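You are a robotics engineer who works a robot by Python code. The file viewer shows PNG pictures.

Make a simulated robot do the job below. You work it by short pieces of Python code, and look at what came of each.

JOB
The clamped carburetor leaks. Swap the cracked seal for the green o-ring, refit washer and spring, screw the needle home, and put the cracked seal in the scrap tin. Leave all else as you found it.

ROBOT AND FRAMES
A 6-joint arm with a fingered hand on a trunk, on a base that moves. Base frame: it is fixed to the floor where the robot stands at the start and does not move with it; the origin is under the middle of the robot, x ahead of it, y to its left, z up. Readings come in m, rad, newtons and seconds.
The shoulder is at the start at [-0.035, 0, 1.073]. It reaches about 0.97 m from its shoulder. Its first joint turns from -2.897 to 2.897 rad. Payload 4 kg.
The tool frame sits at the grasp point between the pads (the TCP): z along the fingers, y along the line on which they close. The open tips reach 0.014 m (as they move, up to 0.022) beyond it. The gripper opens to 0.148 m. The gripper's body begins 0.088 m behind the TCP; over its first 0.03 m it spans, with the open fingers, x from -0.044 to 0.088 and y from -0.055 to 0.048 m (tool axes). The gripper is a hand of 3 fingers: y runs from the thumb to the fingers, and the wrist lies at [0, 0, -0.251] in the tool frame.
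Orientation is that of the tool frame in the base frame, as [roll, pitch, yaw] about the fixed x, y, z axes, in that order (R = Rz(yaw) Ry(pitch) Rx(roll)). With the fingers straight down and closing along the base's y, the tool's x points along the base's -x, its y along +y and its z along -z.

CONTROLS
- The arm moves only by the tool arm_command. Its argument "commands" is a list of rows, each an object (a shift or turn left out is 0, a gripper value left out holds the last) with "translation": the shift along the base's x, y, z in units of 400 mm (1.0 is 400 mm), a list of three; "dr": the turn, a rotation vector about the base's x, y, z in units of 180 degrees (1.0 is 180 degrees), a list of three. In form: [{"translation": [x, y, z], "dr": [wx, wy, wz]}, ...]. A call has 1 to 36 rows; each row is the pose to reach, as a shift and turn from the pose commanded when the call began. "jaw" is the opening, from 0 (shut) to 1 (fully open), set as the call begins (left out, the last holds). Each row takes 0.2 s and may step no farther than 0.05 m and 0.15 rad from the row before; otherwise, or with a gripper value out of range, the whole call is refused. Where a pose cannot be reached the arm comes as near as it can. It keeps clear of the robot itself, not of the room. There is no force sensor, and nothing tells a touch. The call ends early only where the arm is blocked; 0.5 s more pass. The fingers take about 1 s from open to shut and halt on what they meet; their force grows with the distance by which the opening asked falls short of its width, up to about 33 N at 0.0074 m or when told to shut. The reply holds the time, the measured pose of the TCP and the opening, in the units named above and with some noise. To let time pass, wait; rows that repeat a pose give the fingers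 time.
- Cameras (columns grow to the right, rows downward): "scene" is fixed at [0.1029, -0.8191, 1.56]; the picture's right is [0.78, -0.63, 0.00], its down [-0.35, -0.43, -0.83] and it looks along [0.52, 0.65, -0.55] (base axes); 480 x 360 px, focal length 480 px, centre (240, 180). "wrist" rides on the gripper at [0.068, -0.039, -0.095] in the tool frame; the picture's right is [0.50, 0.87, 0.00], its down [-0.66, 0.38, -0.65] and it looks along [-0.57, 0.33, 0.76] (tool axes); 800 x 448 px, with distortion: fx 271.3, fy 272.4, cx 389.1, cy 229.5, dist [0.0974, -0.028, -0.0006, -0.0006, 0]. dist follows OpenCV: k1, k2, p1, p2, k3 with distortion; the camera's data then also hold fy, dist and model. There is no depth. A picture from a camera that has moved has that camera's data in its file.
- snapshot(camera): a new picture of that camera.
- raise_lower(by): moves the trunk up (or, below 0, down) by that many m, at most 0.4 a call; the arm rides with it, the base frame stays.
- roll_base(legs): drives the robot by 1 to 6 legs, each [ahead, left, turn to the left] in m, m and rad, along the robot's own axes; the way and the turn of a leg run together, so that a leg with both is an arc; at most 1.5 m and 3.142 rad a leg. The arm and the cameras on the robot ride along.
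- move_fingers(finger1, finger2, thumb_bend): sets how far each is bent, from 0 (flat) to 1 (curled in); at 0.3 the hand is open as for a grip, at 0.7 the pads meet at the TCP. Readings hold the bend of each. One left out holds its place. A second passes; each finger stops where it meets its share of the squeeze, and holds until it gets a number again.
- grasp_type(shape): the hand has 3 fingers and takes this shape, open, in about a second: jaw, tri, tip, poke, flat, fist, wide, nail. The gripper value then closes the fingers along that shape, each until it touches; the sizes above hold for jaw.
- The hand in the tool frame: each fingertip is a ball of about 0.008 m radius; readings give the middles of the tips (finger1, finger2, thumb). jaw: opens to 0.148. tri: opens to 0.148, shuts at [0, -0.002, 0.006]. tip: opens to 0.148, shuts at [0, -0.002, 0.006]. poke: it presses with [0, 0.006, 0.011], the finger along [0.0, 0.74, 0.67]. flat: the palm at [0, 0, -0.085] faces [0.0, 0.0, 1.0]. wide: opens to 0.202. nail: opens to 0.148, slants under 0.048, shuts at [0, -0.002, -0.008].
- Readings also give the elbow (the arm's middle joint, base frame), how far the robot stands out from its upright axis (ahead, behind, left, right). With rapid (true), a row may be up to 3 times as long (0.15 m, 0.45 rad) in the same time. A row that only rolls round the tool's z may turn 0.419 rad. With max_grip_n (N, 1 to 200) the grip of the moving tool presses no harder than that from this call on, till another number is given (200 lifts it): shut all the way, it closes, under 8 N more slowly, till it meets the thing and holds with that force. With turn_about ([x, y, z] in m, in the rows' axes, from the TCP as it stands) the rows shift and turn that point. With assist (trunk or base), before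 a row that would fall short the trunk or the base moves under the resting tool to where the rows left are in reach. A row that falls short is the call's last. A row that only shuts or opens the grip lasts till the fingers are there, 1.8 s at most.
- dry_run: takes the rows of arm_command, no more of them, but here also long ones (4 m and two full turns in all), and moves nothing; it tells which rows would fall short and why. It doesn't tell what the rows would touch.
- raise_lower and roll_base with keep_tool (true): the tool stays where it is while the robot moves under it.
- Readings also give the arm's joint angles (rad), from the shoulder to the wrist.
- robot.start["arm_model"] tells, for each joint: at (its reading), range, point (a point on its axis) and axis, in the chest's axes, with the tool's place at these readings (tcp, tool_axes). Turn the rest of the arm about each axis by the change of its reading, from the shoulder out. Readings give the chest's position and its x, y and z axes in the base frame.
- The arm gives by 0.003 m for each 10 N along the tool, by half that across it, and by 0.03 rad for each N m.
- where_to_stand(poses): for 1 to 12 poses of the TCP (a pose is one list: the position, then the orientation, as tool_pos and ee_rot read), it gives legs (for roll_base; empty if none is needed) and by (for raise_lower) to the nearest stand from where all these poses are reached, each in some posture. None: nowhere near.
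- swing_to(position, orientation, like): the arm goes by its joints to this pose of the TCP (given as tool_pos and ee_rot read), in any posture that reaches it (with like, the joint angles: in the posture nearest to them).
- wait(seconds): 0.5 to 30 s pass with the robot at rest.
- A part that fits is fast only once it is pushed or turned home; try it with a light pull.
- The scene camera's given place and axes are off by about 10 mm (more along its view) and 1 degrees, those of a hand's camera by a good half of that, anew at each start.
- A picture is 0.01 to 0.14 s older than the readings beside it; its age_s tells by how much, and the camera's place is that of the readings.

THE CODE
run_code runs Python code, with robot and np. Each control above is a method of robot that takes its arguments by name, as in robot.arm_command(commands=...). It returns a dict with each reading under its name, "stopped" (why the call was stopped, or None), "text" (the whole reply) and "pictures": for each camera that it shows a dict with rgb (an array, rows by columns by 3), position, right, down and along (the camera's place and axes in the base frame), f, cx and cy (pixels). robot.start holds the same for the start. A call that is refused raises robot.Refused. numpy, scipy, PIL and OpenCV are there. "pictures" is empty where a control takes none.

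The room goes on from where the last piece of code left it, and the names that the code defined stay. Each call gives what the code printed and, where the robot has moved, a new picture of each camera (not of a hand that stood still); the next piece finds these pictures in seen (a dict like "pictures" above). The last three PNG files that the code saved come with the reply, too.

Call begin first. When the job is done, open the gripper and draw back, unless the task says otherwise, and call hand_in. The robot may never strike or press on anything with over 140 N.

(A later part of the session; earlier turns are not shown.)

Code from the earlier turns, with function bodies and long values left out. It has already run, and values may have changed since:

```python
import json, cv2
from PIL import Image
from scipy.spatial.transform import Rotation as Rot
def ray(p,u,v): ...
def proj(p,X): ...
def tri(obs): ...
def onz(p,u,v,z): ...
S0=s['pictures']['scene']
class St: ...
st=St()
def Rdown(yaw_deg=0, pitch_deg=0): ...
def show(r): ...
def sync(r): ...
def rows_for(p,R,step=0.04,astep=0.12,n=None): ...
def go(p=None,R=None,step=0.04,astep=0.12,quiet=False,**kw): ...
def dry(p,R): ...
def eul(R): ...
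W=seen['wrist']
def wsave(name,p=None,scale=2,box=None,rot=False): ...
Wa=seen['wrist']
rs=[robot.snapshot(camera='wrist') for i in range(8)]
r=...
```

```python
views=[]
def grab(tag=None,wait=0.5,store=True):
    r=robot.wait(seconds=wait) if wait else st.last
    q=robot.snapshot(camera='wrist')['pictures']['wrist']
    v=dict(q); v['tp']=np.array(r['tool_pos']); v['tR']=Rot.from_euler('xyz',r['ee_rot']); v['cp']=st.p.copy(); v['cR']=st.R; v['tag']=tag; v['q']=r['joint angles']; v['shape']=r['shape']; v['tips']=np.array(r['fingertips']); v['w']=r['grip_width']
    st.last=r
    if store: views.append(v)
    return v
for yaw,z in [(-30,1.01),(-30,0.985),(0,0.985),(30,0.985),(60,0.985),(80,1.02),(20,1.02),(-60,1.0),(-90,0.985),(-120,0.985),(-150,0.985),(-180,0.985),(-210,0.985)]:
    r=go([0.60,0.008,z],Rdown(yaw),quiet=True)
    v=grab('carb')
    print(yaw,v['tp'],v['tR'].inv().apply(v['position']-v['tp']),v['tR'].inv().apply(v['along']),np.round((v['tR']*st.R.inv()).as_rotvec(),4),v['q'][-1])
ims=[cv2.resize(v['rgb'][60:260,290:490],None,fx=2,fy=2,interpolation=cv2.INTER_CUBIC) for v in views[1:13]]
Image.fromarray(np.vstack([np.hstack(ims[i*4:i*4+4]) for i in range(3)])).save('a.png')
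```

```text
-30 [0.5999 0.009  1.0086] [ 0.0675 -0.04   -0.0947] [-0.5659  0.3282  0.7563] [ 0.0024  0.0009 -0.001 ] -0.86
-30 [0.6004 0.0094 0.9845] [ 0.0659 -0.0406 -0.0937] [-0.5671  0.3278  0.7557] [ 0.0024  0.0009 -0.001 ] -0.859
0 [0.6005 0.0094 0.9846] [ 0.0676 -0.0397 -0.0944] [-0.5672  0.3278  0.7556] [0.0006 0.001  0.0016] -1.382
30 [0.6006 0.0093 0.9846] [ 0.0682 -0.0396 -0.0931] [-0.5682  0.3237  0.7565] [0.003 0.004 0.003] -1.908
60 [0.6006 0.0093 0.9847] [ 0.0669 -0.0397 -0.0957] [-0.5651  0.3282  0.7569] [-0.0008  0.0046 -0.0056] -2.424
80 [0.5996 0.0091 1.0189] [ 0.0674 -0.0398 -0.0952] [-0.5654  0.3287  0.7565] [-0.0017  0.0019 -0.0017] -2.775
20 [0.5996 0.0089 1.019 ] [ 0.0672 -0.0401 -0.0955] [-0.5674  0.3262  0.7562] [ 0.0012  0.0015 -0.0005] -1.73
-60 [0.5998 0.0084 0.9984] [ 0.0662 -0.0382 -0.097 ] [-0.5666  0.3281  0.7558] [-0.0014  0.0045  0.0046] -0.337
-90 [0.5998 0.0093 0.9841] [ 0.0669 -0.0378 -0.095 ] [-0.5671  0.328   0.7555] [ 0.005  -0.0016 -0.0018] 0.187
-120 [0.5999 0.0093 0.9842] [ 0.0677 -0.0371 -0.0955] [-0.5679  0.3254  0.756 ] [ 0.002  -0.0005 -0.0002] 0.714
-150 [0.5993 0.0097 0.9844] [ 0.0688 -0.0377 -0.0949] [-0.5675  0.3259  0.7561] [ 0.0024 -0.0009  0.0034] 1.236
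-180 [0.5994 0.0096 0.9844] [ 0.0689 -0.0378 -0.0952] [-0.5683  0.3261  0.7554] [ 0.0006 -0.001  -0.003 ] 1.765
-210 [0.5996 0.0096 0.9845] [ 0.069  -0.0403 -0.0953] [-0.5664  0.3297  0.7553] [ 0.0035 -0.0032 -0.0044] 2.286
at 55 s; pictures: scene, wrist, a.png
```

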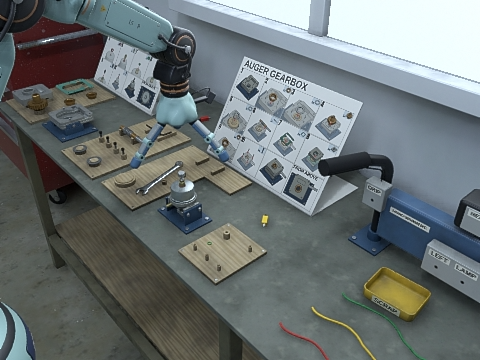

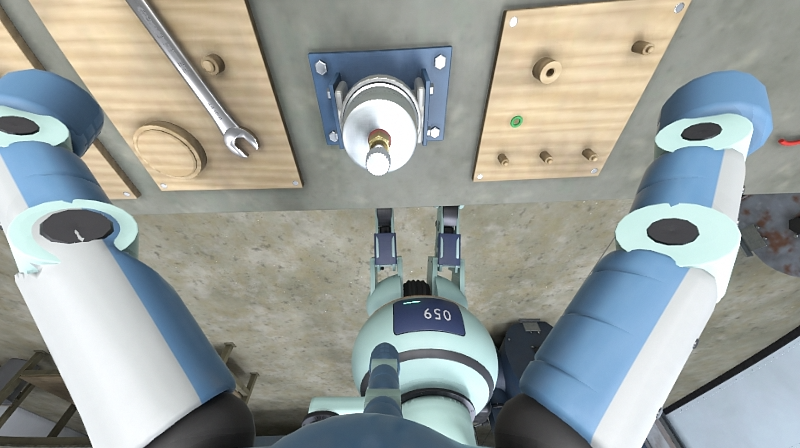

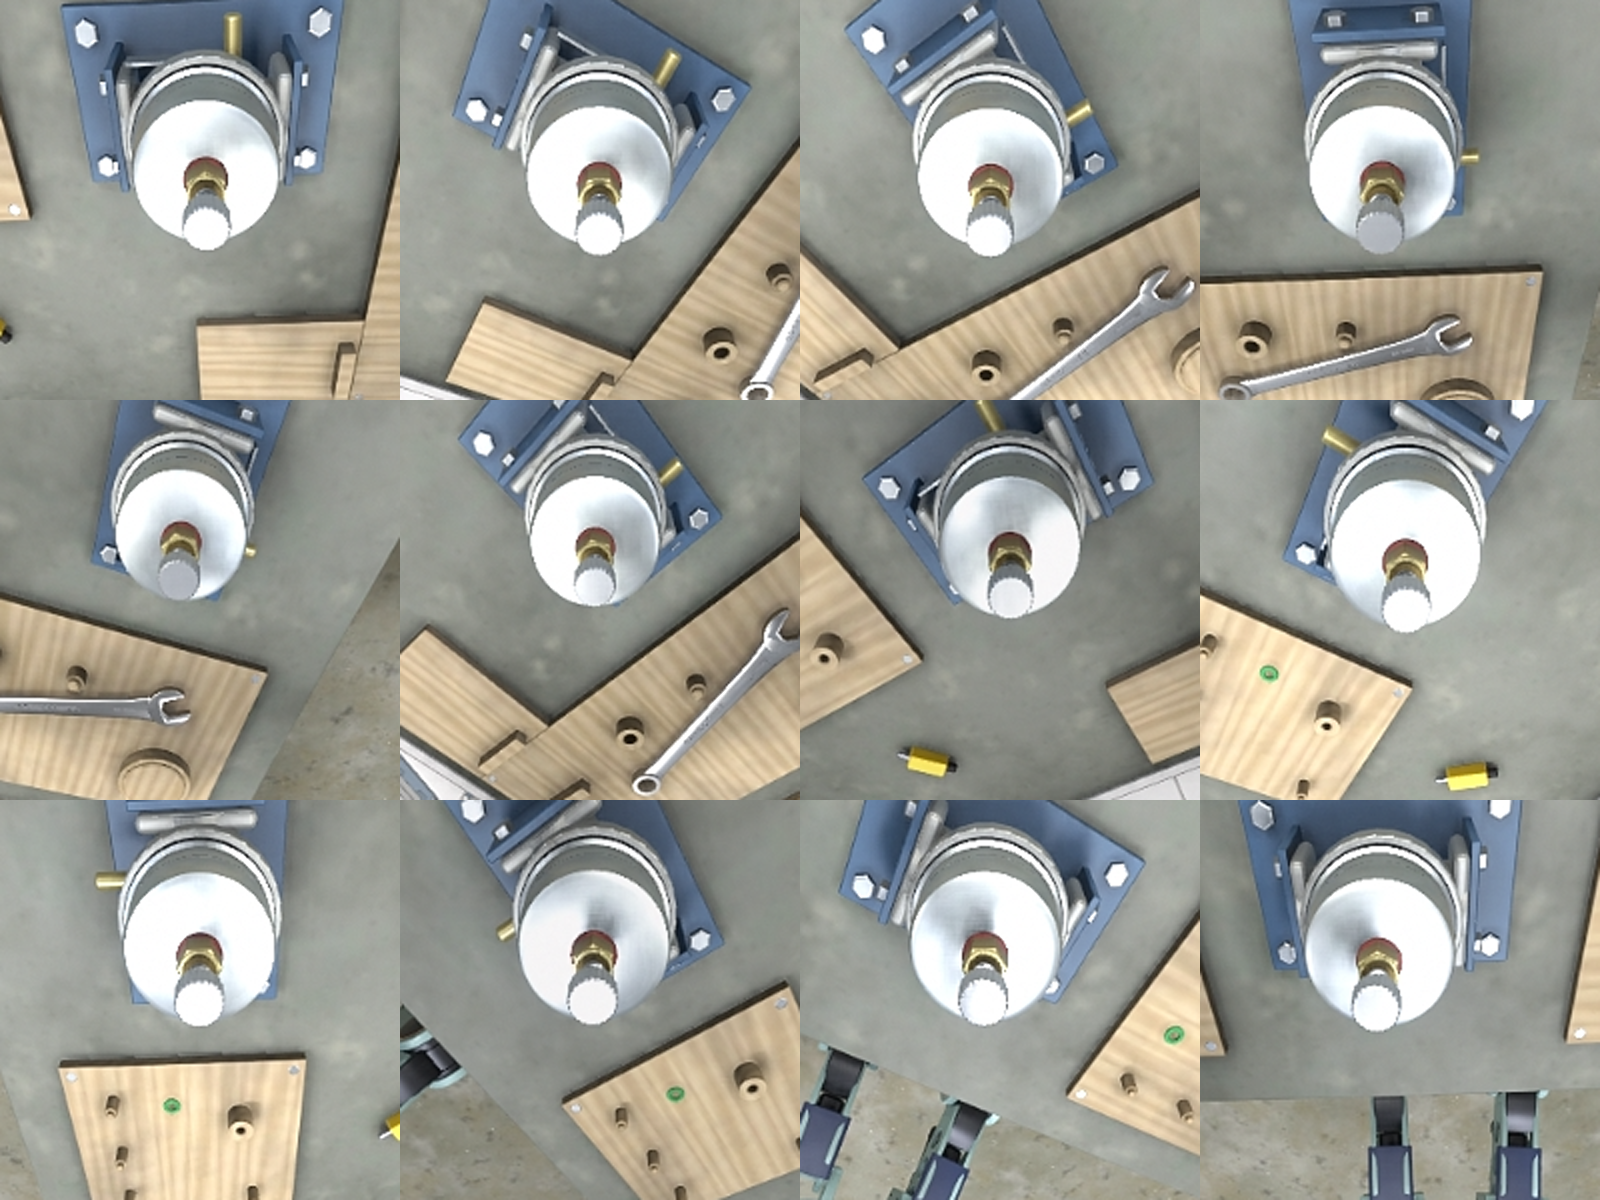

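```python
obs=[]
pts=[(206,228),(600,231),(990,231),(1378,230),(179,580),(595,585),(1011,598),(1406,608),(199,1002),(593,1000),(983,1002),(1376,1009)]
for i,(u,v) in enumerate(pts):
    obs.append((views[1+i],290+(u%400)/2-0.25,60+(v%400)/2-0.25))
print(tri(obs))
go([0.58,-0.15,1.0],Rdown(-180),quiet=True); grab('board')
for yaw,pos in [(-180,(0.58,-0.16,0.90)),(-150,(0.58,-0.16,0.88)),(-120,(0.58,-0.16,0.88)),(-90,(0.58,-0.17,0.87)),(-60,(0.58,-0.17,0.88)),(-30,(0.58,-0.17,0.87)),(0,(0.58,-0.17,0.88)),(30,(0.58,-0.17,0.88)),(60,(0.58,-0.17,0.93)),(15,(0.58,-0.16,0.96)),(-30,(0.58,-0.16,0.95))]:
    r=go(pos,Rdown(yaw),quiet=True)
    v=grab('board')
    print(yaw,v['tp'],v['tR'].inv().apply(v['position']-v['tp']),np.round((v['tR']*st.R.inv()).as_rotvec(),4),v['q'][-1])
ims=[v['rgb'] for v in views[14:]]
Image.fromarray(np.vstack([np.hstack(ims[i*2:i*2+2]) for i in range(3)])).save('a.png')
```

```text
(array([0.6039, 0.0128, 0.9348]), [0.0033, 0.0015, 0.0028, 0.0036, 0.0024, 0.0018, 0.0026, 0.0024, 0.0024, 0.0027, 0.0025, 0.0036])
-180 [ 0.5795 -0.1605  0.8999] [ 0.0698 -0.0397 -0.0942] [ 0.0016 -0.005   0.002 ] 1.356
-150 [ 0.5799 -0.16    0.8802] [ 0.0683 -0.0378 -0.095 ] [ 0.0024 -0.0033 -0.0016] 0.833
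-120 [ 0.5812 -0.1593  0.8794] [ 0.0675 -0.0395 -0.0954] [ 0.0014 -0.0015 -0.0022] 0.311
-90 [ 0.5795 -0.169   0.8691] [ 0.0668 -0.0372 -0.0969] [ 0.005  -0.0016 -0.0058] -0.236
-60 [ 0.5804 -0.1687  0.8801] [ 0.0651 -0.039  -0.095 ] [ 0.0025 -0.0004 -0.0034] -0.761
-30 [ 0.5801 -0.1699  0.8694] [ 0.0671 -0.0392 -0.0946] [ 0.0014 -0.0008  0.    ] -1.285
0 [ 0.5816 -0.1704  0.8787] [ 0.0675 -0.0378 -0.0957] [ 0.0036 -0.002  -0.0016] -1.806
30 [ 0.5817 -0.1704  0.8788] [ 0.0671 -0.0381 -0.0955] [ 0.0017  0.0022 -0.001 ] -2.33
60 [ 0.5809 -0.1696  0.9301] [ 0.0674 -0.0387 -0.0932] [ 0.0025  0.0004 -0.0046] -2.848
15 [ 0.5814 -0.1595  0.9596] [ 0.0689 -0.0395 -0.0958] [0.0054 0.0015 0.0028] -2.046
-30 [ 0.5802 -0.1585  0.9502] [ 0.0669 -0.0394 -0.0944] [ 0.0058 -0.0011  0.001 ] -1.26
at 78 s; pictures: scene, wrist, a.png
```

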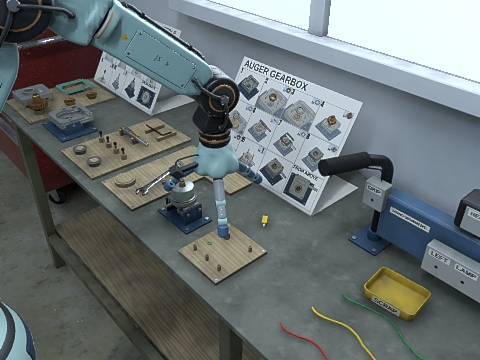

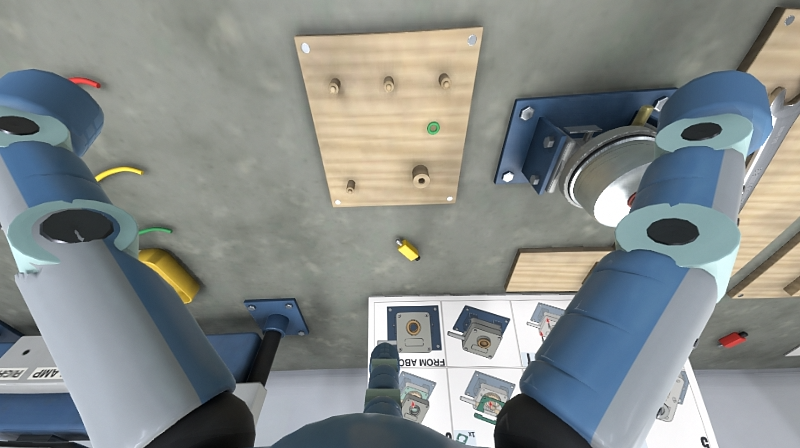

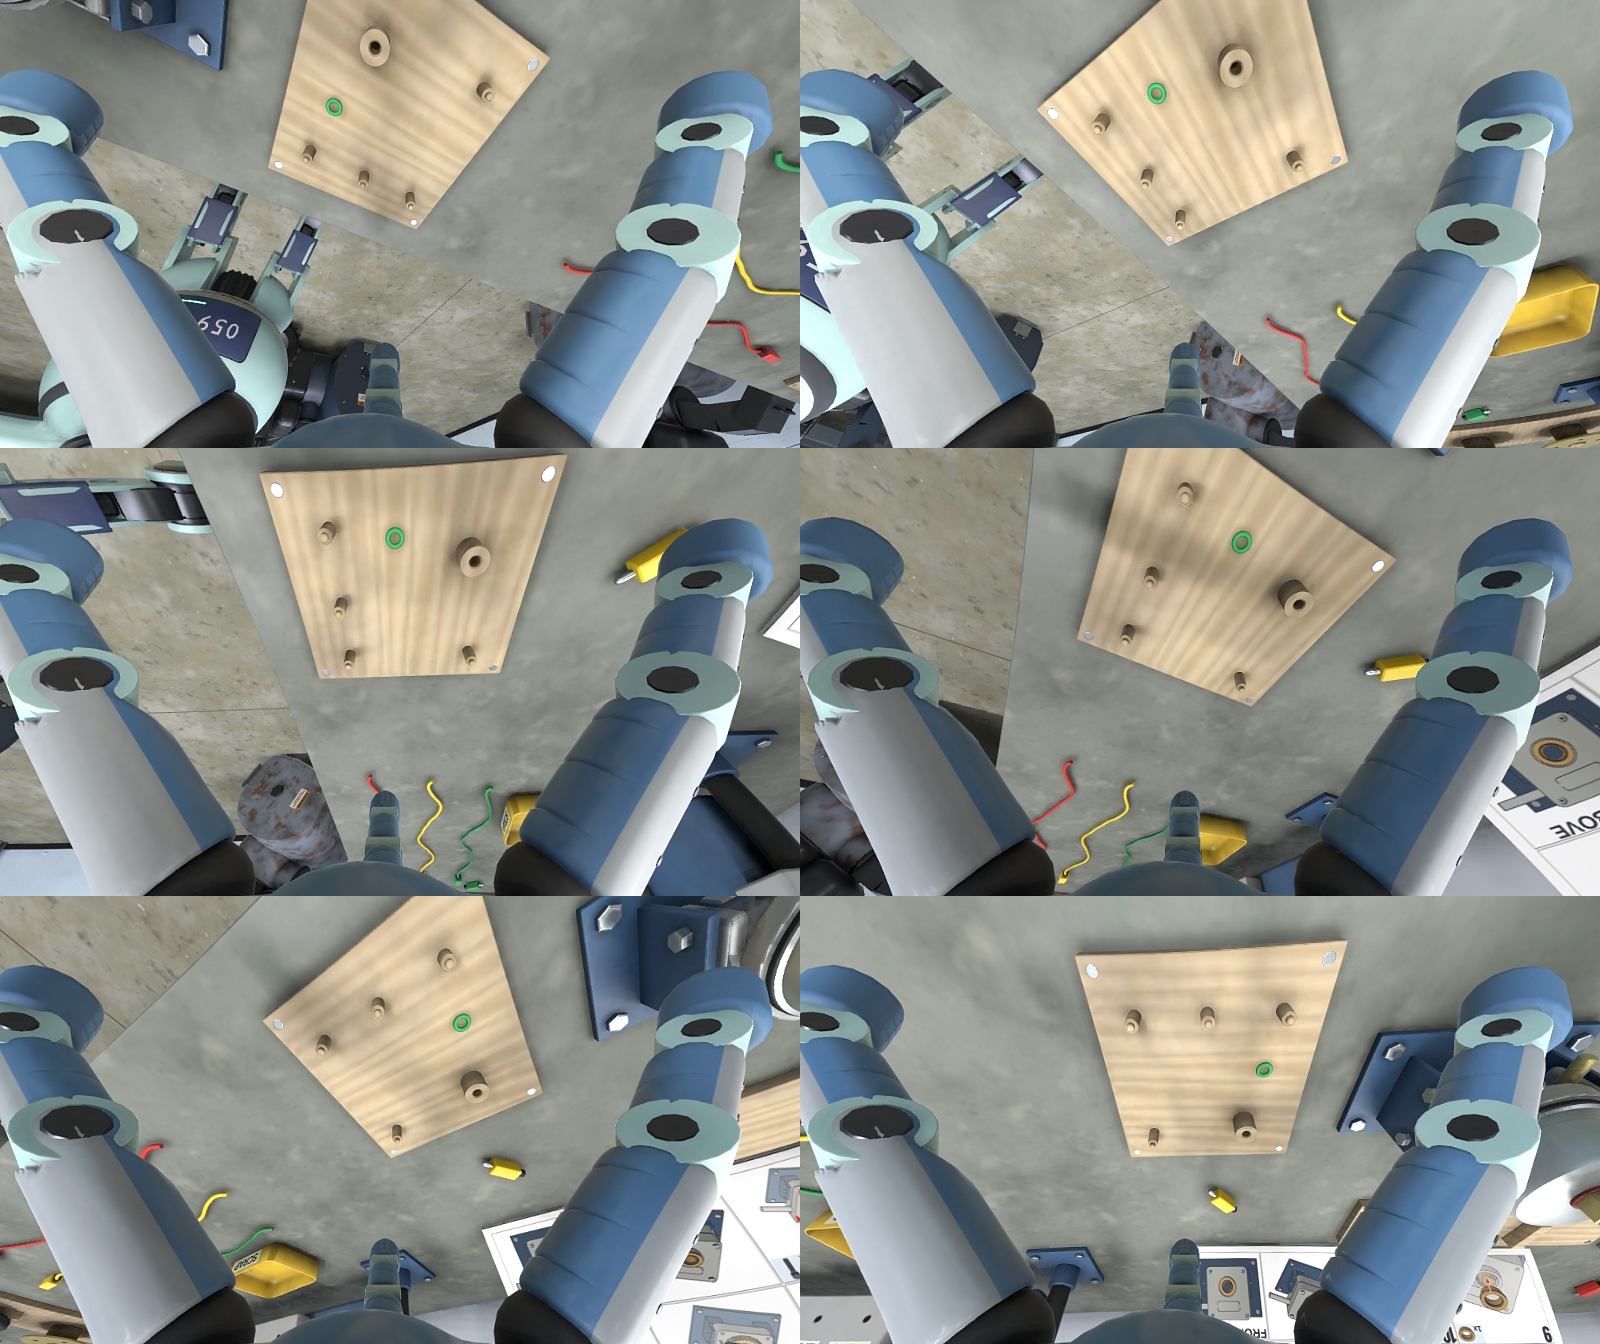

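```python
from scipy.optimize import least_squares
from scipy.sparse import lil_matrix
import pickle
K=np.array([[271.3,0,389.1],[0,272.4,229.5],[0,0,1.]]); D=np.array([0.0974,-0.028,-0.0006,-0.0006,0])
def undist(uv):
    return cv2.undistortPointsIter(np.array(uv,float).reshape(-1,1,2),K,D,None,None,(3,30,1e-9)).reshape(-1,2)
def distn(xy):
    x,y=xy[...,0],xy[...,1];r2=x*x+y*y;g=1+D[0]*r2+D[1]*r2*r2
    return np.stack([K[0,0]*(x*g+2*D[2]*x*y+D[3]*(r2+2*x*x))+K[0,2],K[1,1]*(y*g+D[2]*(r2+2*y*y)+2*D[3]*x*y)+K[1,2]],-1)
def camR(v): 
    return Rot.from_matrix(np.stack([v['right'],v['down'],v['along']],1))
mask=np.full((448,800),255,np.uint8)
cv2.fillPoly(mask,[np.array([(0,60),(75,65),(112,110),(105,165),(145,215),(145,260),(242,385),(265,425),(360,408),(365,335),(405,335),(410,408),(490,425),(515,375),(608,250),(612,210),(650,160),(652,90),(700,62),(765,68),(780,130),(750,175),(745,260),(700,370),(660,448),(85,448),(10,280),(0,200)])],0)
sift=cv2.SIFT_create(contrastThreshold=0.012,nOctaveLayers=4)
def feats(v,m=mask):
    g=cv2.cvtColor(v['rgb'],cv2.COLOR_RGB2GRAY)
    kp,de=sift.detectAndCompute(g,m)
    uv=np.array([k.pt for k in kp])-0.25
    de=np.sqrt(de/de.sum(1,keepdims=True)).astype(np.float32)
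    return uv,undist(uv),de
F=[feats(v) for v in views]
print([len(f[0]) for f in F])
bf=cv2.BFMatcher()
def match(i,j):
    m=bf.knnMatch(F[i][2],F[j][2],k=2)
    m=[(a.queryIdx,a.trainIdx) for a,b in m if a.distance<0.8*b.distance]
    if len(m)<8: return []
    m=np.array(m)
    di=camR(views[i]).apply(np.c_[F[i][1][m[:,0]],np.ones(len(m))]); dj=camR(views[j]).apply(np.c_[F[j][1][m[:,1]],np.ones(len(m))])
    di/=np.linalg.norm(di,axis=1)[:,None]; dj/=np.linalg.norm(dj,axis=1)[:,None]
    b=views[j]['position']-views[i]['position']
    n=np.cross(di,dj); nn=np.linalg.norm(n,axis=1)
    ti=np.einsum('ij,ij->i',np.cross(b,dj),n)/nn**2; tj=np.einsum('ij,ij->i',np.cross(b,di),n)/nn**2
    Xi=views[i]['position']+di*ti[:,None]; Xj=views[j]['position']+dj*tj[:,None]
    ok=(ti>0.05)&(tj>0.05)&(np.linalg.norm(Xi-Xj,axis=1)<0.004+0.015*ti)&(Xi[:,2]>0.77)&(Xi[:,2]<1.15)&(Xi[:,0]>0.47)&(ti<0.8)
    return m[ok]
M={}
for i in range(len(views)):
    for j in range(i+1,len(views)):
        m=match(i,j)
        if len(m)>=5: M[i,j]=m
print(len(M),sum(len(m) for m in M.values()))
print([sum(len(m) for k,m in M.items() if i in k) for i in range(len(views))])
```

```text
[1626, 1561, 1725, 2019, 2093, 2317, 1822, 1673, 1820, 1734, 1629, 1676, 1696, 1576, 1293, 1330, 1187, 901, 940, 711, 1085, 1154, 1565, 1527, 1000]
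259 19022
[3006, 2786, 2617, 2409, 1916, 1338, 2679, 2525, 2064, 1492, 1148, 977, 655, 811, 652, 699, 912, 893, 1012, 940, 1148, 778, 989, 1878, 1720]
at 78 s; pictures: none, as the robot has not moved
```

```python
def build_tracks(M):
    par={}
    def fd(a):
        while par.setdefault(a,a)!=a:
            par[a]=par[par[a]];a=par[a]
        return a
    for (i,j),m in M.items():
        for a,b in m: par[fd((i,a))]=fd((j,b))
    T={}
    for a in list(par): T.setdefault(fd(a),[]).append(a)
    return [t for t in T.values() if len(t)>=3 and len({i for i,_ in t})==len(t)]
tracks=build_tracks(M); print(len(tracks))
def tri_n(Cs,ds):
    A=np.zeros((3,3));b=np.zeros(3)
    for o,d in zip(Cs,ds):
        d=d/np.linalg.norm(d);Mx=np.eye(3)-np.outer(d,d);A+=Mx;b+=Mx@o
    return np.linalg.solve(A,b),np.linalg.eigvalsh(A)[0]
X0=[];T2=[]
for t in tracks:
    X,e=tri_n([views[i]['position'] for i,_ in t],[camR(views[i]).apply([*F[i][1][a],1]) for i,a in t])
    if e>0.02 and X[2]>0.77: X0.append(X);T2.append(t)
X0=np.array(X0); print(len(X0))
oi=np.array([i for t in T2 for i,a in t]); op=np.array([k for k,t in enumerate(T2) for _ in t]); oxy=np.array([F[i][1][a] for t in T2 for i,a in t])
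nv=len(views)
C0=np.array([v['position'] for v in views]); R0=Rot.concatenate([camR(v) for v in views])
TP=np.array([v['tp'] for v in views]); TR=Rot.concatenate([v['tR'] for v in views])
he_t0=np.mean([v['tR'].inv().apply(v['position']-v['tp']) for v in views],0); he_R0=(TR.inv()*R0).mean()
print(he_t0,he_R0.as_matrix())
def unpack(x):
    return x[:3]*1e-3+he_t0, he_R0*Rot.from_rotvec(x[3:6]*1e-2), C0+x[6:6+6*nv].reshape(-1,6)[:,:3]*1e-3, R0*Rot.from_rotvec(x[6:6+6*nv].reshape(-1,6)[:,3:]*1e-2), X0+x[6+6*nv:].reshape(-1,3)*1e-3
def res(x,w):
    ht,hR,C,R,X=unpack(x)
    Rm=R.as_matrix()
    pc=np.einsum('nji,nj->ni',Rm[oi],X[op]-C[oi])
    r=(pc[:,:2]/pc[:,2:]-oxy)*272/0.4*w[:,None]
    tRe=R*hR.inv(); tpe=C-tRe.apply(ht)
    pr=np.c_[(tpe-TP)/0.0005,(tRe*TR.inv()).as_rotvec()/0.002]
    return np.r_[r.ravel(),pr.ravel()]
n=6+6*nv+3*len(X0); no=len(oi)
A=lil_matrix((2*no+6*nv,n),dtype=int)
for k in range(2):
    for c in range(6): A[2*np.arange(no)+k,6+6*oi+c]=1
    for c in range(3): A[2*np.arange(no)+k,6+6*nv+3*op+c]=1
for i in range(nv):
    A[2*no+6*i:2*no+6*i+6,:6]=1; A[2*no+6*i:2*no+6*i+6,6+6*i:12+6*i]=1
from scipy.optimize._numdiff import approx_derivative, group_columns
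import scipy.sparse as sp, scipy.sparse.linalg as spl
grp=group_columns(A)
x=np.zeros(n);w=np.ones(no)
for it in range(14):
    r0=res(x,np.ones(no)); e=np.linalg.norm(r0[:2*no].reshape(-1,2),axis=1)
    c=[10,6,4,3,2,2,1.5][min(it,6)]
    w=1/np.sqrt(1+(e/c)**2)
    if it>6: w[e>5]=1e-3
    J=approx_derivative(lambda y:res(y,w),x,method='2-point',abs_step=1e-4,sparsity=(A,grp)); r=res(x,w)
    H=(J.T@J+1e-4*sp.eye(n)).tocsc(); x=x-spl.spsolve(H,J.T@r)
print('median px',np.median(e)*0.4,'inl',np.mean(e<5))
ht,hR,C,R,X=unpack(x)
print('he',ht,x[:6]); 
tRe=R*hR.inv(); tpe=C-tRe.apply(ht)
for i,v in enumerate(views):
    print(i,np.round((tpe[i]-v['tp'])*1e3,2),np.round((tpe[i]-v['cp'])*1e3,2),np.round((tRe[i]*v['tR'].inv()).as_rotvec()*1e3,1),np.round((tRe[i]*v['cR'].inv()).as_rotvec()*1e3,1))
h,b=np.histogram(X[:,2],bins=np.arange(0.79,0.83,0.001)); print(list(zip(np.round(b,3),h)))
```

```text
1553
1308
[ 0.0676 -0.0388 -0.095 ] [[ 0.5    -0.6546 -0.567 ]
 [ 0.866   0.3783  0.3269]
 [ 0.0005 -0.6545  0.7561]]
median px 0.252812855408813 inl 0.8975254288750569
he [ 0.0758 -0.0403 -0.1074] [  8.1422  -1.488  -12.4139  -0.2846   0.2519  -0.8205]
0 [ 0.03 -0.08  1.03] [-0.07  0.92 -0.37] [-1.1 -0.4  0.9] [ 1.3  0.5 -0.1]
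1 [-0.58 -0.44 -0.42] [-0.18  0.96 -0.92] [-1.3 -0.1  0.7] [ 1.1  0.8 -0.3]
2 [-0.44 -0.56 -0.35] [ 0.06  0.84 -0.75] [ 1.5  1.  -1.4] [2.1 2.  0.2]
3 [-0.31 -0.36 -0.22] [ 0.29  0.94 -0.62] [-2.   0.2 -1.3] [1.  4.2 1.7]
4 [-0.35 -0.24 -0.38] [ 0.25  1.06 -0.68] [0.1 0.8 1.4] [-0.6  5.4 -4.2]
5 [0.47 0.16 0.49] [ 0.07  1.26 -0.61] [0.1 0.9 0.7] [-1.5  2.9 -1. ]
6 [ 0.6  -0.03  0.5 ] [ 0.2   0.87 -0.5 ] [-0.3 -0.2 -0.6] [ 0.9  1.3 -1.1]
7 [-0.07  0.21  0.95] [-0.27  0.61 -0.65] [-0.5 -1.9 -0.1] [-1.9  2.6  4.5]
8 [ 0.23 -0.38 -0.09] [ 0.03  0.92 -0.99] [-2.7  0.2  2.5] [ 2.3 -1.4  0.7]
9 [-0.2  -0.34 -0.23] [-0.3   0.96 -1.03] [-0.9 -2.8 -1.7] [ 1.1 -3.3 -1.8]
10 [ 0.16 -0.03  0.25] [-0.54  1.67 -0.35] [-1.2 -1.  -2.4] [ 1.2 -1.9  1. ]
11 [0.21 0.1  0.45] [-0.39  1.7  -0.15] [ 0.7 -0.9 -0.3] [ 1.3 -1.9 -3.3]
12 [0.08 0.16 0.39] [-0.32  1.76 -0.11] [-1.7 -0.2  1. ] [ 1.8 -3.3 -3.4]
13 [-0.01 -0.39  0.6 ] [-0.71  1.11 -2.4 ] [-1.6  0.2 -0.9] [ 0.  -4.8  1.1]
14 [ 0.73  0.92 -1.2 ] [ 0.23  0.42 -1.3 ] [ 0.5  0.2 -1.9] [ 2.1 -4.8  0.1]
15 [ 0.28  0.3  -1.02] [ 0.18  0.3  -0.82] [0.5 1.1 0.2] [ 2.8 -2.1 -1.4]
16 [-0.75  0.33 -0.21] [ 0.45  1.03 -0.81] [ 1.1  1.1 -0.1] [ 2.5 -0.4 -2.3]
17 [ 0.7  -0.39  0.22] [ 0.2   0.61 -0.68] [-0.5  1.7 -0.3] [ 4.5  0.1 -6.1]
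18 [ 0.15 -0.78 -0.82] [ 0.55  0.52 -0.72] [1.  0.3 0.1] [ 3.5 -0.1 -3.3]
19 [ 0.89  0.01 -0.37] [ 0.99  0.11 -0.97] [0.3 0.1 0.4] [ 1.7 -0.7  0.5]
20 [-0.39  1.05  0.66] [ 1.21  0.65 -0.64] [-1.   0.8  0.2] [ 2.6 -1.2 -1.4]
21 [-0.4   1.12  0.62] [ 1.3   0.72 -0.58] [ 1.8 -1.2  0.3] [ 3.5  0.9 -0.7]
22 [-0.66  0.27 -0.6 ] [ 0.24  0.67 -0.5 ] [-1.1 -0.4  1.6] [ 1.5 -0.1 -3. ]
23 [-0.31 -0.12 -0.01] [ 1.09  0.38 -0.41] [-0.5  1.5  0.2] [4.9 3.  3. ]
24 [-0.05 -0.5  -0.23] [ 0.15  1.   -0.03] [-1.9  0.4  0.8] [ 3.9 -0.6  1.8]
[(np.float64(0.79), np.int64(0)), (np.float64(0.791), np.int64(0)), (np.float64(0.792), np.int64(0)), (np.float64(0.793), np.int64(2)), (np.float64(0.794), np.int64(1)), (np.float64(0.795), np.int64(4)), (np.float64(0.796), np.int64(1)), (np.float64(0.797), np.int64(2)), (np.float64(0.798), np.int64(2)), (np.float64(0.799), np.int64(0)), (np.float64(0.8), np.int64(2)), (np.float64(0.801), np.int64(6)), (np.float64(0.802), np.int64(11)), (np.float64(0.803), np.int64(38)), (np.float64(0.804), np.int64(107)), (np.float64(0.805), np.int64(45)), (np.float64(0.806), np.int64(25)), (np.float64(0.807), np.int64(13)), (np.float64(0.808), np.int64(11)), (np.float64(0.809), np.int64(16)), (np.float64(0.81), np.int64(25)), (np.float64(0.811), np.int64(45)), (np.float64(0.812), np.int64(100)), (np.float64(0.813), np.int64(249)), (np.float64(0.814), np.int64(97)), (np.float64(0.815), np.int64(32)), (np.float64(0.816), np.int64(17)), (np.float64(0.817), np.int64(30)), (np.float64(0.818), np.int64(13)), (np.float64(0.819), np.int64(11)), (np.float64(0.82), np.int64(6)), (np.float64(0.821), np.int64(6)), (np.float64(0.822), np.int64(10)), (np.float64(0.823), np.int64(8)), (np.float64(0.824), np.int64(6)), (np.float64(0.825), np.int64(10)), (np.float64(0.826), np.int64(10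)), (np.float64(0.827), np.int64(9)), (np.float64(0.828), np.int64(11))]
at 78 s; pictures: none, as the robot has not moved
```

```python
def Rt(yaw,tilt,tilt_dir):
    # fingers tipped by tilt (deg) toward the compass direction tilt_dir (deg from +x)
    ax=np.array([np.sin(np.radians(tilt_dir)),-np.cos(np.radians(tilt_dir)),0])
    return Rot.from_rotvec(ax*np.radians(tilt))*Rdown(yaw)
print(Rt(0,20,0).apply([0,0,1]),Rt(0,20,90).apply([0,0,1]))
for yaw,t,td,pos in [(-30,25,0,(0.58,-0.17,0.95)),(-30,25,90,(0.58,-0.17,0.96)),(-30,15,180,(0.56,-0.16,0.95)),(-30,25,-90,(0.58,-0.17,0.96))]:
    r=go(pos,Rt(yaw,t,td),quiet=True)
    v=grab('tilt'); print(v['tp'],np.round((v['tR']*st.R.inv()).as_rotvec(),4),v['q'])
go((0.58,-0.15,1.03),Rdown(-30),quiet=True)
for yaw,t,td,pos in [(-30,0,0,(0.60,0.01,1.03)),(-30,25,90,(0.604,0.012,0.99)),(-30,25,-90,(0.604,0.012,0.99)),(-30,25,0,(0.604,0.012,0.98))]:
    r=go(pos,Rt(yaw,t,td),quiet=True)
    v=grab('tilt'); print(v['tp'],np.round((v['tR']*st.R.inv()).as_rotvec(),4),v['q'])
```

```text
[ 0.342   0.     -0.9397] [ 0.      0.342  -0.9397]
[ 0.5803 -0.1691  0.9497] [0.0016 0.0034 0.0014] [0.255, 0.131, 0.0, 2.157, 0.51, 0.307, -1.758]
[ 0.5799 -0.1686  0.9597] [ 0.0023 -0.0056 -0.0005] [0.407, 0.405, 0.0, 1.674, 0.517, 1.147, -1.733]
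[ 0.5618 -0.1592  0.9497] [-0.002   0.0012 -0.0033] [0.159, 0.415, 0.0, 1.614, -0.019, 1.203, -1.203]
[ 0.5804 -0.1702  0.9603] [ 0.0018 -0.0033 -0.0008] [-0.03, 0.305, 0.0, 1.824, -0.559, 0.934, -0.665]
[0.5985 0.0106 1.0294] [-0.      0.0012  0.001 ] [-0.187, 0.255, 0.0, 1.607, -0.035, 1.114, -0.853]
[0.6043 0.0131 0.9899] [ 0.0038 -0.0007  0.0017] [0.035, 0.318, 0.0, 1.703, 0.522, 1.037, -1.377]
[0.6052 0.0127 0.9894] [-0.0021 -0.0024  0.0003] [-0.389, 0.412, 0.0, 1.56, -0.501, 1.229, -0.44]
[0.6039 0.0113 0.979 ] [-0.0052  0.003  -0.0048] [-0.236, 0.12, 0.0, 2.058, -0.356, 0.396, -0.525]
at 95 s; pictures: scene, wrist
```

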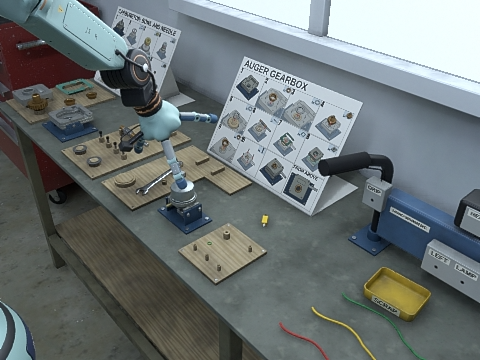

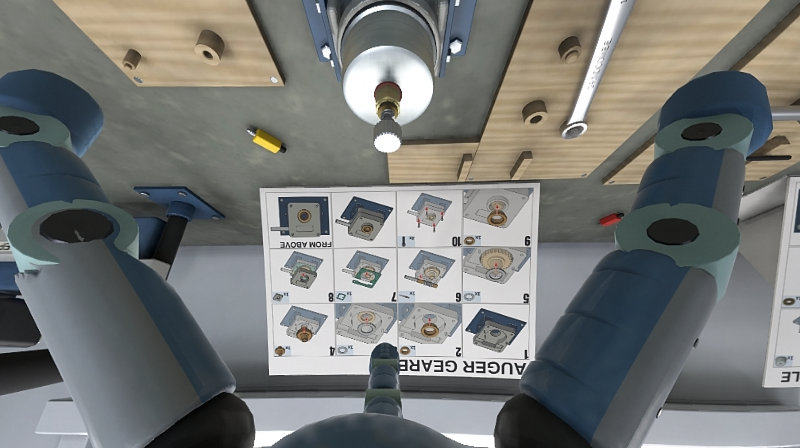

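```python
go((0.604,0.012,1.0),Rdown(-120),quiet=True)
go((0.604,0.005,0.98),Rt(-120,40,-90),quiet=True); v=grab('tilt')
dry((0.604,-0.022,0.93),Rt(-120,40,-90))
go((0.604,-0.022,0.93),Rt(-120,40,-90)); v=grab('side')
def crop(v,X,half=50,scale=8,rot=True):
    u=proj(v,X) if len(X)==3 else X
    x0,y0=int(u[0])-half,int(u[1])-half
    im=Image.fromarray(v['rgb']).crop((x0,y0,x0+2*half,y0+2*half)).resize((2*half*scale,2*half*scale),Image.BICUBIC)
    return im.rotate(180) if rot else im
crop(v,[0.604,0.012,0.92],90,6).save('a.png')
```

```text
every row is in reach
fingertips at the last pose, as now bent (base frame): [[0.699, 0.028, 0.904], [0.604, -0.098, 1.01], [0.51, 0.029, 0.904]]
t 101.1 pos [0.6045, -0.0201, 0.9297] rot [2.741, 0.592, 0.922] w 0.2009 stop None q [-0.415, 0.565, 0.0, 1.597, -0.744, 1.26, 1.337]
at 102 s; pictures: scene, wrist, a.png
```

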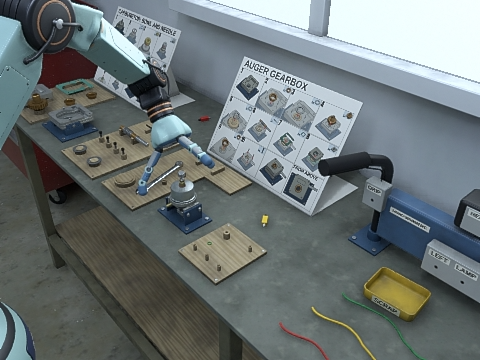

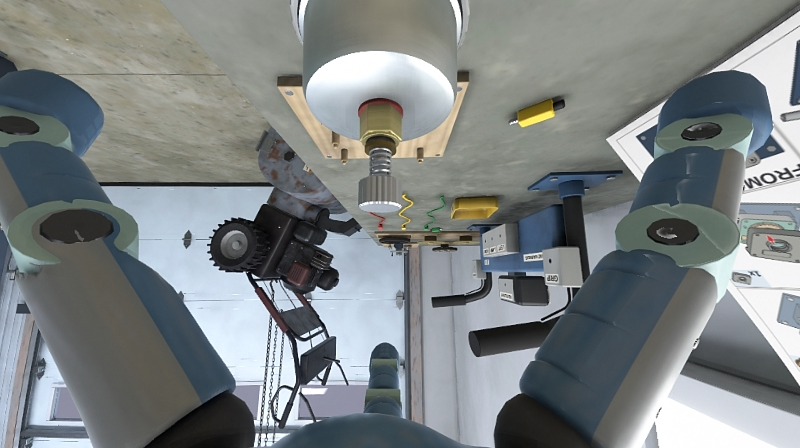

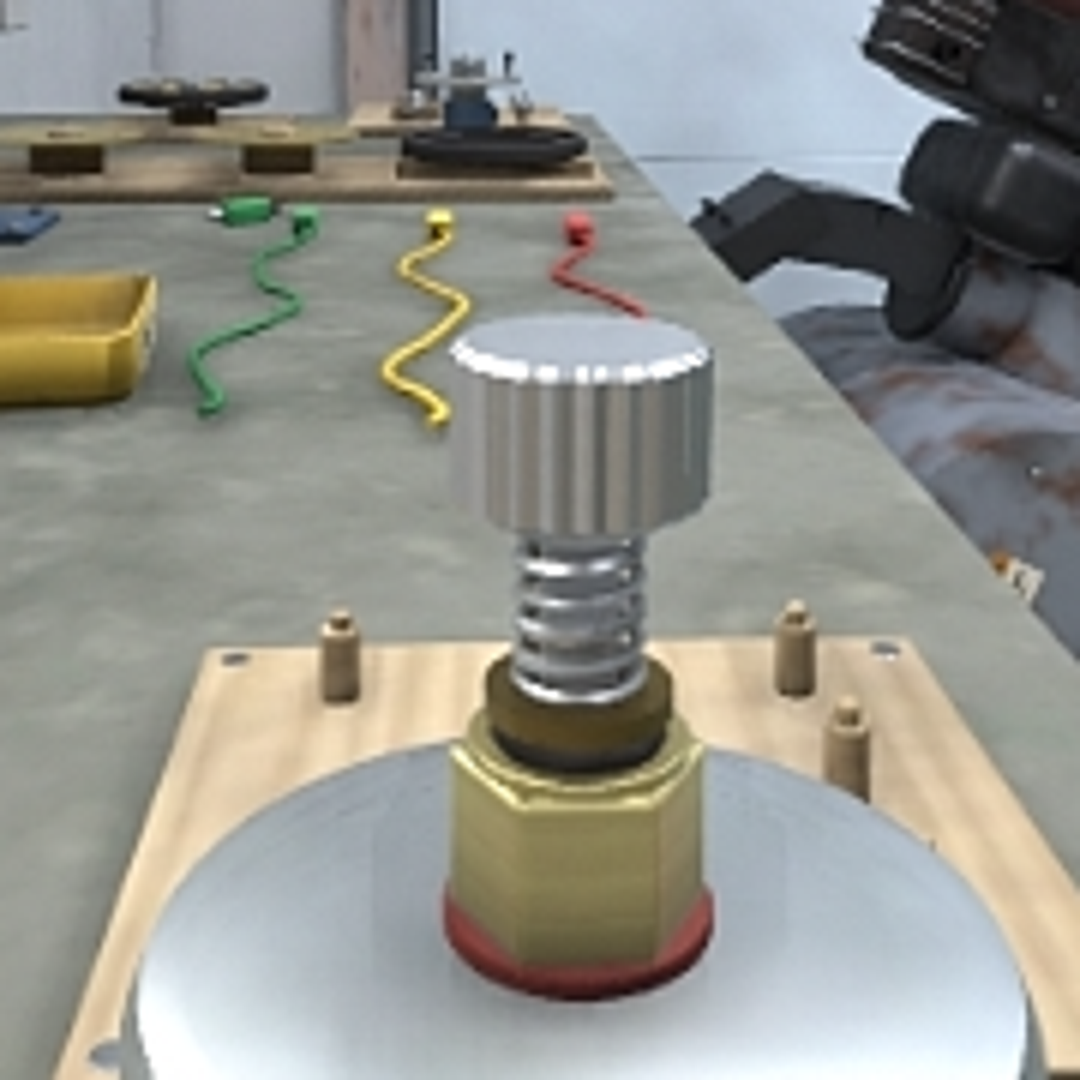

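```python
def runBA(idx=None,iters=14):
    global F,M
    for i in range(len(F),len(views)):
        F.append(feats(views[i]))
        for j in range(i):
            m=match(j,i)
            if len(m)>=5: M[j,i]=m
    tracks=build_tracks(M)
    X0=[];T2=[]
    for t in tracks:
        X,e=tri_n([views[i]['position'] for i,_ in t],[camR(views[i]).apply([*F[i][1][a],1]) for i,a in t])
        if e>0.02 and X[2]>0.77: X0.append(X);T2.append(t)
    X0=np.array(X0)
    oi=np.array([i for t in T2 for i,a in t]); op=np.array([k for k,t in enumerate(T2) for _ in t]); oxy=np.array([F[i][1][a] for t in T2 for i,a in t])
    nv=len(views)
    C0=np.array([v['position'] for v in views]); R0=Rot.concatenate([camR(v) for v in views])
    TP=np.array([v['tp'] for v in views]); TR=Rot.concatenate([v['tR'] for v in views])
    def unpack(x):
        return x[:3]*1e-3+he_t0, he_R0*Rot.from_rotvec(x[3:6]*1e-2), C0+x[6:6+6*nv].reshape(-1,6)[:,:3]*1e-3, R0*Rot.from_rotvec(x[6:6+6*nv].reshape(-1,6)[:,3:]*1e-2), X0+x[6+6*nv:].reshape(-1,3)*1e-3
    def res(x,w):
        ht,hR,C,R,X=unpack(x)
        Rm=R.as_matrix()
        pc=np.einsum('nji,nj->ni',Rm[oi],X[op]-C[oi])
        r=(pc[:,:2]/pc[:,2:]-oxy)*272/0.4*w[:,None]
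        tRe=R*hR.inv(); tpe=C-tRe.apply(ht)
        pr=np.c_[(tpe-TP)/0.0005,(tRe*TR.inv()).as_rotvec()/0.0013]
        return np.r_[r.ravel(),pr.ravel()]
    n=6+6*nv+3*len(X0); no=len(oi)
    A=lil_matrix((2*no+6*nv,n),dtype=int)
    for k in range(2):
        for c in range(6): A[2*np.arange(no)+k,6+6*oi+c]=1
        for c in range(3): A[2*np.arange(no)+k,6+6*nv+3*op+c]=1
    for i in range(nv):
        A[2*no+6*i:2*no+6*i+6,:6]=1; A[2*no+6*i:2*no+6*i+6,6+6*i:12+6*i]=1
    grp=group_columns(A)
    x=np.zeros(n)
    for it in range(iters):
        r0=res(x,np.ones(no)); e=np.linalg.norm(r0[:2*no].reshape(-1,2),axis=1)
        c=[10,6,4,3,2,2,1.5][min(it,6)]
        w=1/np.sqrt(1+(e/c)**2)
        if it>6: w[e>5]=1e-3
        J=approx_derivative(lambda y:res(y,w),x,method='2-point',abs_step=1e-4,sparsity=(A,grp)); r=res(x,w)
        H=(J.T@J+1e-4*sp.eye(n)).tocsc(); x=x-spl.spsolve(H,J.T@r)
    lu=spl.splu(H); sd=[np.sqrt(lu.solve(np.eye(n,1,-k).ravel())[k]) for k in range(6)]
    print('median px',np.median(e)*0.4,'inl',np.mean(e<5),'he',x[:6],'sd',np.round(sd,3))
    ht,hR,C,R,X=unpack(x)
    good=np.array([np.sum(e[op==k]<3)>=3 for k in range(len(X))])
    return dict(ht=ht,hR=hR,C=C,R=R,X=X,T=T2,good=good,e=e,oi=oi,op=op)
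B=runBA()
ht,hR=B['ht'],B['hR']; print(ht,hR.as_matrix())
tRe=B['R']*hR.inv(); tpe=B['C']-tRe.apply(ht)
for i,v in enumerate(views):
    print(i,np.sum((B['oi']==i)&(B['e']<3)),np.round((tpe[i]-v['tp'])*1e3,2),np.round((tpe[i]-v['cp'])*1e3,2),np.round((tRe[i]*v['tR'].inv()).as_rotvec()*1e3,1))
X=B['X'][B['good']]
h,b=np.histogram(X[:,2],bins=np.arange(0.785,0.82,0.001)); print([(round(float(a),3),int(c)) for a,c in zip(b,h)])
```

```text
median px 0.26859545947868185 inl 0.8891596802495613 he [ 8.0934 -1.2394 -7.7324 -0.3023  0.0996 -0.6312] sd [0.136 0.127 0.389 0.032 0.056 0.058]
[ 0.0757 -0.0401 -0.1028] [[ 0.5047 -0.6498 -0.5685]
 [ 0.8633  0.3827  0.3289]
 [ 0.0038 -0.6568  0.7541]]
0 485 [ 0.18 -0.25  1.09] [ 0.08  0.75 -0.31] [-0.7 -0.3  0.7]
1 452 [-0.5  -0.67 -0.4 ] [-0.1   0.73 -0.9 ] [-0.7 -0.4  0.9]
2 433 [-0.39 -0.63 -0.31] [ 0.11  0.77 -0.71] [ 1.4  0.7 -1.8]
3 375 [-0.15 -0.58 -0.21] [ 0.45  0.72 -0.61] [-1.5 -0.3 -1.2]
4 279 [-0.17 -0.37 -0.36] [ 0.43  0.93 -0.66] [0.2 0.2 1.4]
5 227 [ 0.61 -0.05  0.31] [ 0.21  1.05 -0.79] [0.7 0.3 0.6]
6 422 [ 0.69 -0.22  0.49] [ 0.29  0.68 -0.51] [-0.1 -0.6 -0.6]
7 368 [0.09 0.03 1.08] [-0.11  0.43 -0.52] [ 0.3 -1.6  0.2]
8 287 [ 0.42 -0.48 -0.06] [ 0.22  0.82 -0.96] [-2.2  0.2  2.7]
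9 180 [ 0.02 -0.5  -0.11] [-0.08  0.8  -0.91] [-0.3 -2.5 -1.3]
10 158 [ 0.37 -0.12  0.33] [-0.33  1.58 -0.27] [-0.8 -1.2 -2.1]
11 107 [ 0.49 -0.02  0.1 ] [-0.11  1.58 -0.5 ] [ 0.3 -0.3  0.1]
12 92 [0.34 0.06 0.4 ] [-0.06  1.66 -0.1 ] [-1.3 -0.6  1.1]
13 93 [-0.13 -0.3   0.53] [-0.83  1.2  -2.47] [-0.8 -0.2 -1. ]
14 75 [ 0.59  1.1  -1.16] [ 0.09  0.6  -1.26] [ 1.  -0.2 -2.2]
15 95 [ 0.18  0.41 -1.15] [ 0.08  0.41 -0.95] [0.2 1.2 0.4]
16 113 [-0.83  0.5  -0.27] [ 0.37  1.2  -0.87] [0.9 1.3 0. ]
17 125 [ 0.55 -0.22  0.22] [ 0.05  0.78 -0.68] [-0.2  1.5 -0.2]
18 165 [-0.03 -0.59 -0.71] [ 0.37  0.71 -0.61] [1.5 0.5 0.2]
19 164 [ 0.65  0.18 -0.29] [ 0.75  0.28 -0.89] [ 0.5 -0.1  0.2]
20 198 [-0.63  1.14  0.68] [ 0.97  0.74 -0.62] [-0.8  0.2  0.4]
21 117 [-0.54  1.21  0.6 ] [ 1.16  0.81 -0.6 ] [ 2.  -1.6  0.4]
22 141 [-0.8   0.31 -0.47] [ 0.1   0.71 -0.37] [-1.2 -0.5  1.5]
23 303 [-0.56 -0.01  0.01] [ 0.84  0.49 -0.39] [-0.8  1.1  0.3]
24 308 [-0.33 -0.36 -0.35] [-0.13  1.14 -0.15] [-1.8 -0.2  0.9]
25 284 [-0.09 -0.48 -0.24] [ 0.21  0.42 -0.54] [0.5 0.9 2.3]
26 402 [ 0.59 -0.68 -0.1 ] [ 0.49  0.72 -0.4 ] [-0.9  1.4  0.2]
27 252 [-0.79 -0.31  0.18] [ 1.01  0.49 -0.12] [-1.1 -0.3  0.9]
28 257 [ 0.16  0.44 -0.84] [ 0.56  0.24 -0.54] [-1.   1.8 -0.4]
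29 503 [1.25 0.21 0.36] [-0.25  0.81 -0.24] [ 1.  -0.5 -1.5]
30 417 [-0.39 -0.01 -0.64] [-0.09  1.09 -0.74] [-0.6  0.9 -0.5]
31 367 [-0.22  0.31  0.37] [ 0.98  1.01 -0.23] [ 0.7 -1.   0.2]
32 294 [0.3  1.39 0.4 ] [ 0.2   0.69 -0.6 ] [ 2.3 -0.1  0.6]
33 98 [-0.41  0.33  0.17] [ 0.49  1.13 -0.13] [-1.9 -0.3  0. ]
34 45 [-0.54 -0.76  0.36] [0.06 1.34 0.06] [-0.7 -0.4 -0.9]
[(0.785, 1), (0.786, 0), (0.787, 0), (0.788, 0), (0.789, 1), (0.79, 0), (0.791, 0), (0.792, 1), (0.793, 0), (0.794, 1), (0.795, 2), (0.796, 4), (0.797, 6), (0.798, 22), (0.799, 62), (0.8, 133), (0.801, 41), (0.802, 18), (0.803, 18), (0.804, 8), (0.805, 13), (0.806, 27), (0.807, 65), (0.808, 158), (0.809, 224), (0.81, 76), (0.811, 28), (0.812, 19), (0.813, 21), (0.814, 17), (0.815, 8), (0.816, 8), (0.817, 11), (0.818, 7)]
at 102 s; pictures: none, as the robot has not moved
```

```python
from scipy.spatial import cKDTree
def setmap(B):
    global MX,MD,MI
    MX=B['X'][B['good']]; MD=[];MI=[]
    for k,t in enumerate([t for t,g in zip(B['T'],B['good']) if g]):
        MD.append(np.array([F[i][2][a] for i,a in t]))
    for i,v in enumerate(views): setpose(v,B['C'][i],B['R'][i])
def setpose(v,C,R):
    v['C']=np.array(C); v['R']=R; v['TR']=R*hR.inv(); v['TP']=C-v['TR'].apply(ht)
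def P(v,X):
    pc=v['R'].inv().apply(np.array(X,float)-v['C']); return distn(pc[...,:2]/pc[...,2:])
def Ray(v,u):
    d=v['R'].apply([*undist(u)[0],1]); return v['C'],d/np.linalg.norm(d)
def OnZ(v,u,z):
    o,d=Ray(v,u); return o+d*(z-o[2])/d[2]
def Tri(obs):
    rs=[Ray(v,u) for v,u in obs]; X,_=tri_n([r[0] for r in rs],[r[1] for r in rs])
    return X,np.round([np.linalg.norm(P(v,X)-u) for v,u in obs],1)
def localize(v,verbose=True):
    uv,xy,de=feats(v,None); tree=cKDTree(uv)
    tp0,tR0=v['tp'],v['tR']
    def pose(x):
        tR=Rot.from_rotvec(x[3:]*1e-3)*tR0; return tp0+x[:3]*1e-3+tR.apply(ht),tR*hR
    x=np.zeros(6)
    for rad in (6,2.5):
        C,R=pose(x); pc=R.inv().apply(MX-C); u=distn(pc[:,:2]/np.maximum(pc[:,2:],1e-3))
        ok=np.where((pc[:,2]>0.04)&(np.abs(pc[:,0]/pc[:,2])<1.4)&(np.abs(pc[:,1]/pc[:,2])<0.85))[0]
        I=[];J=[]
        for k in ok:
            c=tree.query_ball_point(u[k],rad)
            if not c: continue
            d=np.sqrt(np.maximum(2-2*(de[c]@MD[k].T).max(1),0)); j=np.argmin(d)
            if d[j]<0.42: I.append(k);J.append(c[j])
        def f(x):
            C,R=pose(x); pc=R.inv().apply(MX[I]-C)
            r=(pc[:,:2]/pc[:,2:]-xy[J])*272/0.45
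            return r
        if len(I)<4: break
        for it in range(6):
            e=np.linalg.norm(f(x),axis=1); w=1/np.sqrt(1+(e/(4 if it<2 else 1.5))**2)
            sol=least_squares(lambda y:np.r_[(f(y)*w[:,None]).ravel(),y[:3]/0.6,y[3:]/1.5],x); x=sol.x
    setpose(v,*pose(x))
    if len(I)>=4:
        cov=np.linalg.inv(sol.jac.T@sol.jac); v['sd']=np.sqrt(np.diag(cov))[:3]; v['n']=int(np.sum(e<3))
    else: v['sd']=np.ones(3)*.6; v['n']=0
    if verbose: print('loc n',v['n'],'TP',np.round(v['TP']*1e3,2),'sd',np.round(v['sd'],2),'TP-cmd',np.round((v['TP']-v['cp'])*1e3,2),'rot-cmd',np.round((v['TR']*v['cR'].inv()).as_rotvec()*1e3,1))
    return v
setmap(B); print(len(MX))
for i in (1,12,18,34):
    v=dict(views[i]); print(np.round(v['TP']*1e3,2)); localize(v)
def circ(c,r,z=None,n=48,R=None):
    a=np.linspace(0,2*np.pi,n); pts=np.c_[r*np.cos(a),r*np.sin(a),0*a]
    if R is not None: pts=R.apply(pts)
    return pts+np.array([c[0],c[1],c[2] if z is None else z])
def zoom(v,X,half=40,scale=8,curves=(),rot=True,ticks=True,gamma=1.0):
    u=P(v,X) if len(X)==3 else np.array(X,float)
    x0,y0=int(round(u[0]))-half,int(round(u[1]))-half
    im=np.array(Image.fromarray(v['rgb']).crop((x0,y0,x0+2*half,y0+2*half)).resize((2*half*scale,2*half*scale),Image.BICUBIC))
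    if gamma!=1: im=(255*(im/255.)**gamma).astype(np.uint8)
    cols=[(255,0,0),(0,255,255),(255,0,255),(255,255,0),(0,0,255),(0,255,0)]
    for k,c in enumerate(curves):
        q=((P(v,c)-[x0,y0]+0.5)*scale-0.5).reshape(-1,2)
        for a in q: cv2.circle(im,(int(round(a[0])),int(round(a[1]))),1,cols[k%6],-1)
    if rot: im=np.ascontiguousarray(im[::-1,::-1])
    if ticks:
        N=2*half*scale
        for g in range(-(-x0//10)*10,x0+2*half,10):
            a=int((g-x0+0.5)*scale); a=N-1-a if rot else a
            cv2.line(im,(a,0),(a,6),(255,255,0),1); cv2.putText(im,str(g),(a-12,18),0,0.38,(255,255,0),1)
        for g in range(-(-y0//10)*10,y0+2*half,10):
            a=int((g-y0+0.5)*scale); a=N-1-a if rot else a
            cv2.line(im,(0,a),(6,a),(255,255,0),1); cv2.putText(im,str(g),(8,a+4),0,0.38,(255,255,0),1)
    return im
def sheet(ims,cols,name='a.png'):
    ims=list(ims)
    while len(ims)%cols: ims.append(np.zeros_like(ims[0]))
    Image.fromarray(np.vstack([np.hstack(ims[i:i+cols]) for i in range(0,len(ims),cols)])).save(name)
obs=[(views[1+i],np.array([290+(u%400)/2-0.25,60+(vv%400)/2-0.25])) for i,(u,vv) in enumerate(pts)]
Xn,e=Tri(obs); print(Xn,e)
sheet([zoom(views[i],Xn-[0,0,0.012],h,sc,[circ(Xn,0.008)]) for i,h,sc in [(1,32,8),(4,32,8),(9,32,8),(12,32,8),(32,32,8),(33,32,8)]],3)
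Image.fromarray(zoom(views[34],Xn-[0,0,0.02],70,8,[circ(Xn,0.008)])).save('b.png')
```

```text
1483
[599.9    8.73 984.1 ]
loc n 460 TP [599.89   8.75 984.09] sd [0.06 0.07 0.06] TP-cmd [-0.11  0.75 -0.91] rot-cmd [ 1.5  0.5 -0.1]
[599.94   9.66 984.9 ]
loc n 108 TP [600.03   9.6  984.9 ] sd [0.2  0.15 0.09] TP-cmd [ 0.03  1.6  -0.1 ] rot-cmd [ 2.2 -3.3 -3.4]
[ 580.37 -169.29  879.39]
loc n 168 TP [ 580.38 -169.31  879.34] sd [0.05 0.05 0.09] TP-cmd [ 0.38  0.69 -0.66] rot-cmd [ 4.   0.  -3.2]
[604.06 -20.66 930.06]
loc n 49 TP [604.1  -20.64 930.09] sd [0.25 0.2  0.21] TP-cmd [0.1  1.36 0.09] rot-cmd [-2.5 -3.3 -1.5]
[0.6032 0.0141 0.9289] [0.7 1.  1.3 1.2 0.5 0.6 1.3 0.6 0.1 0.6 0.4 1. ]
at 102 s; pictures: a.png, b.png
```

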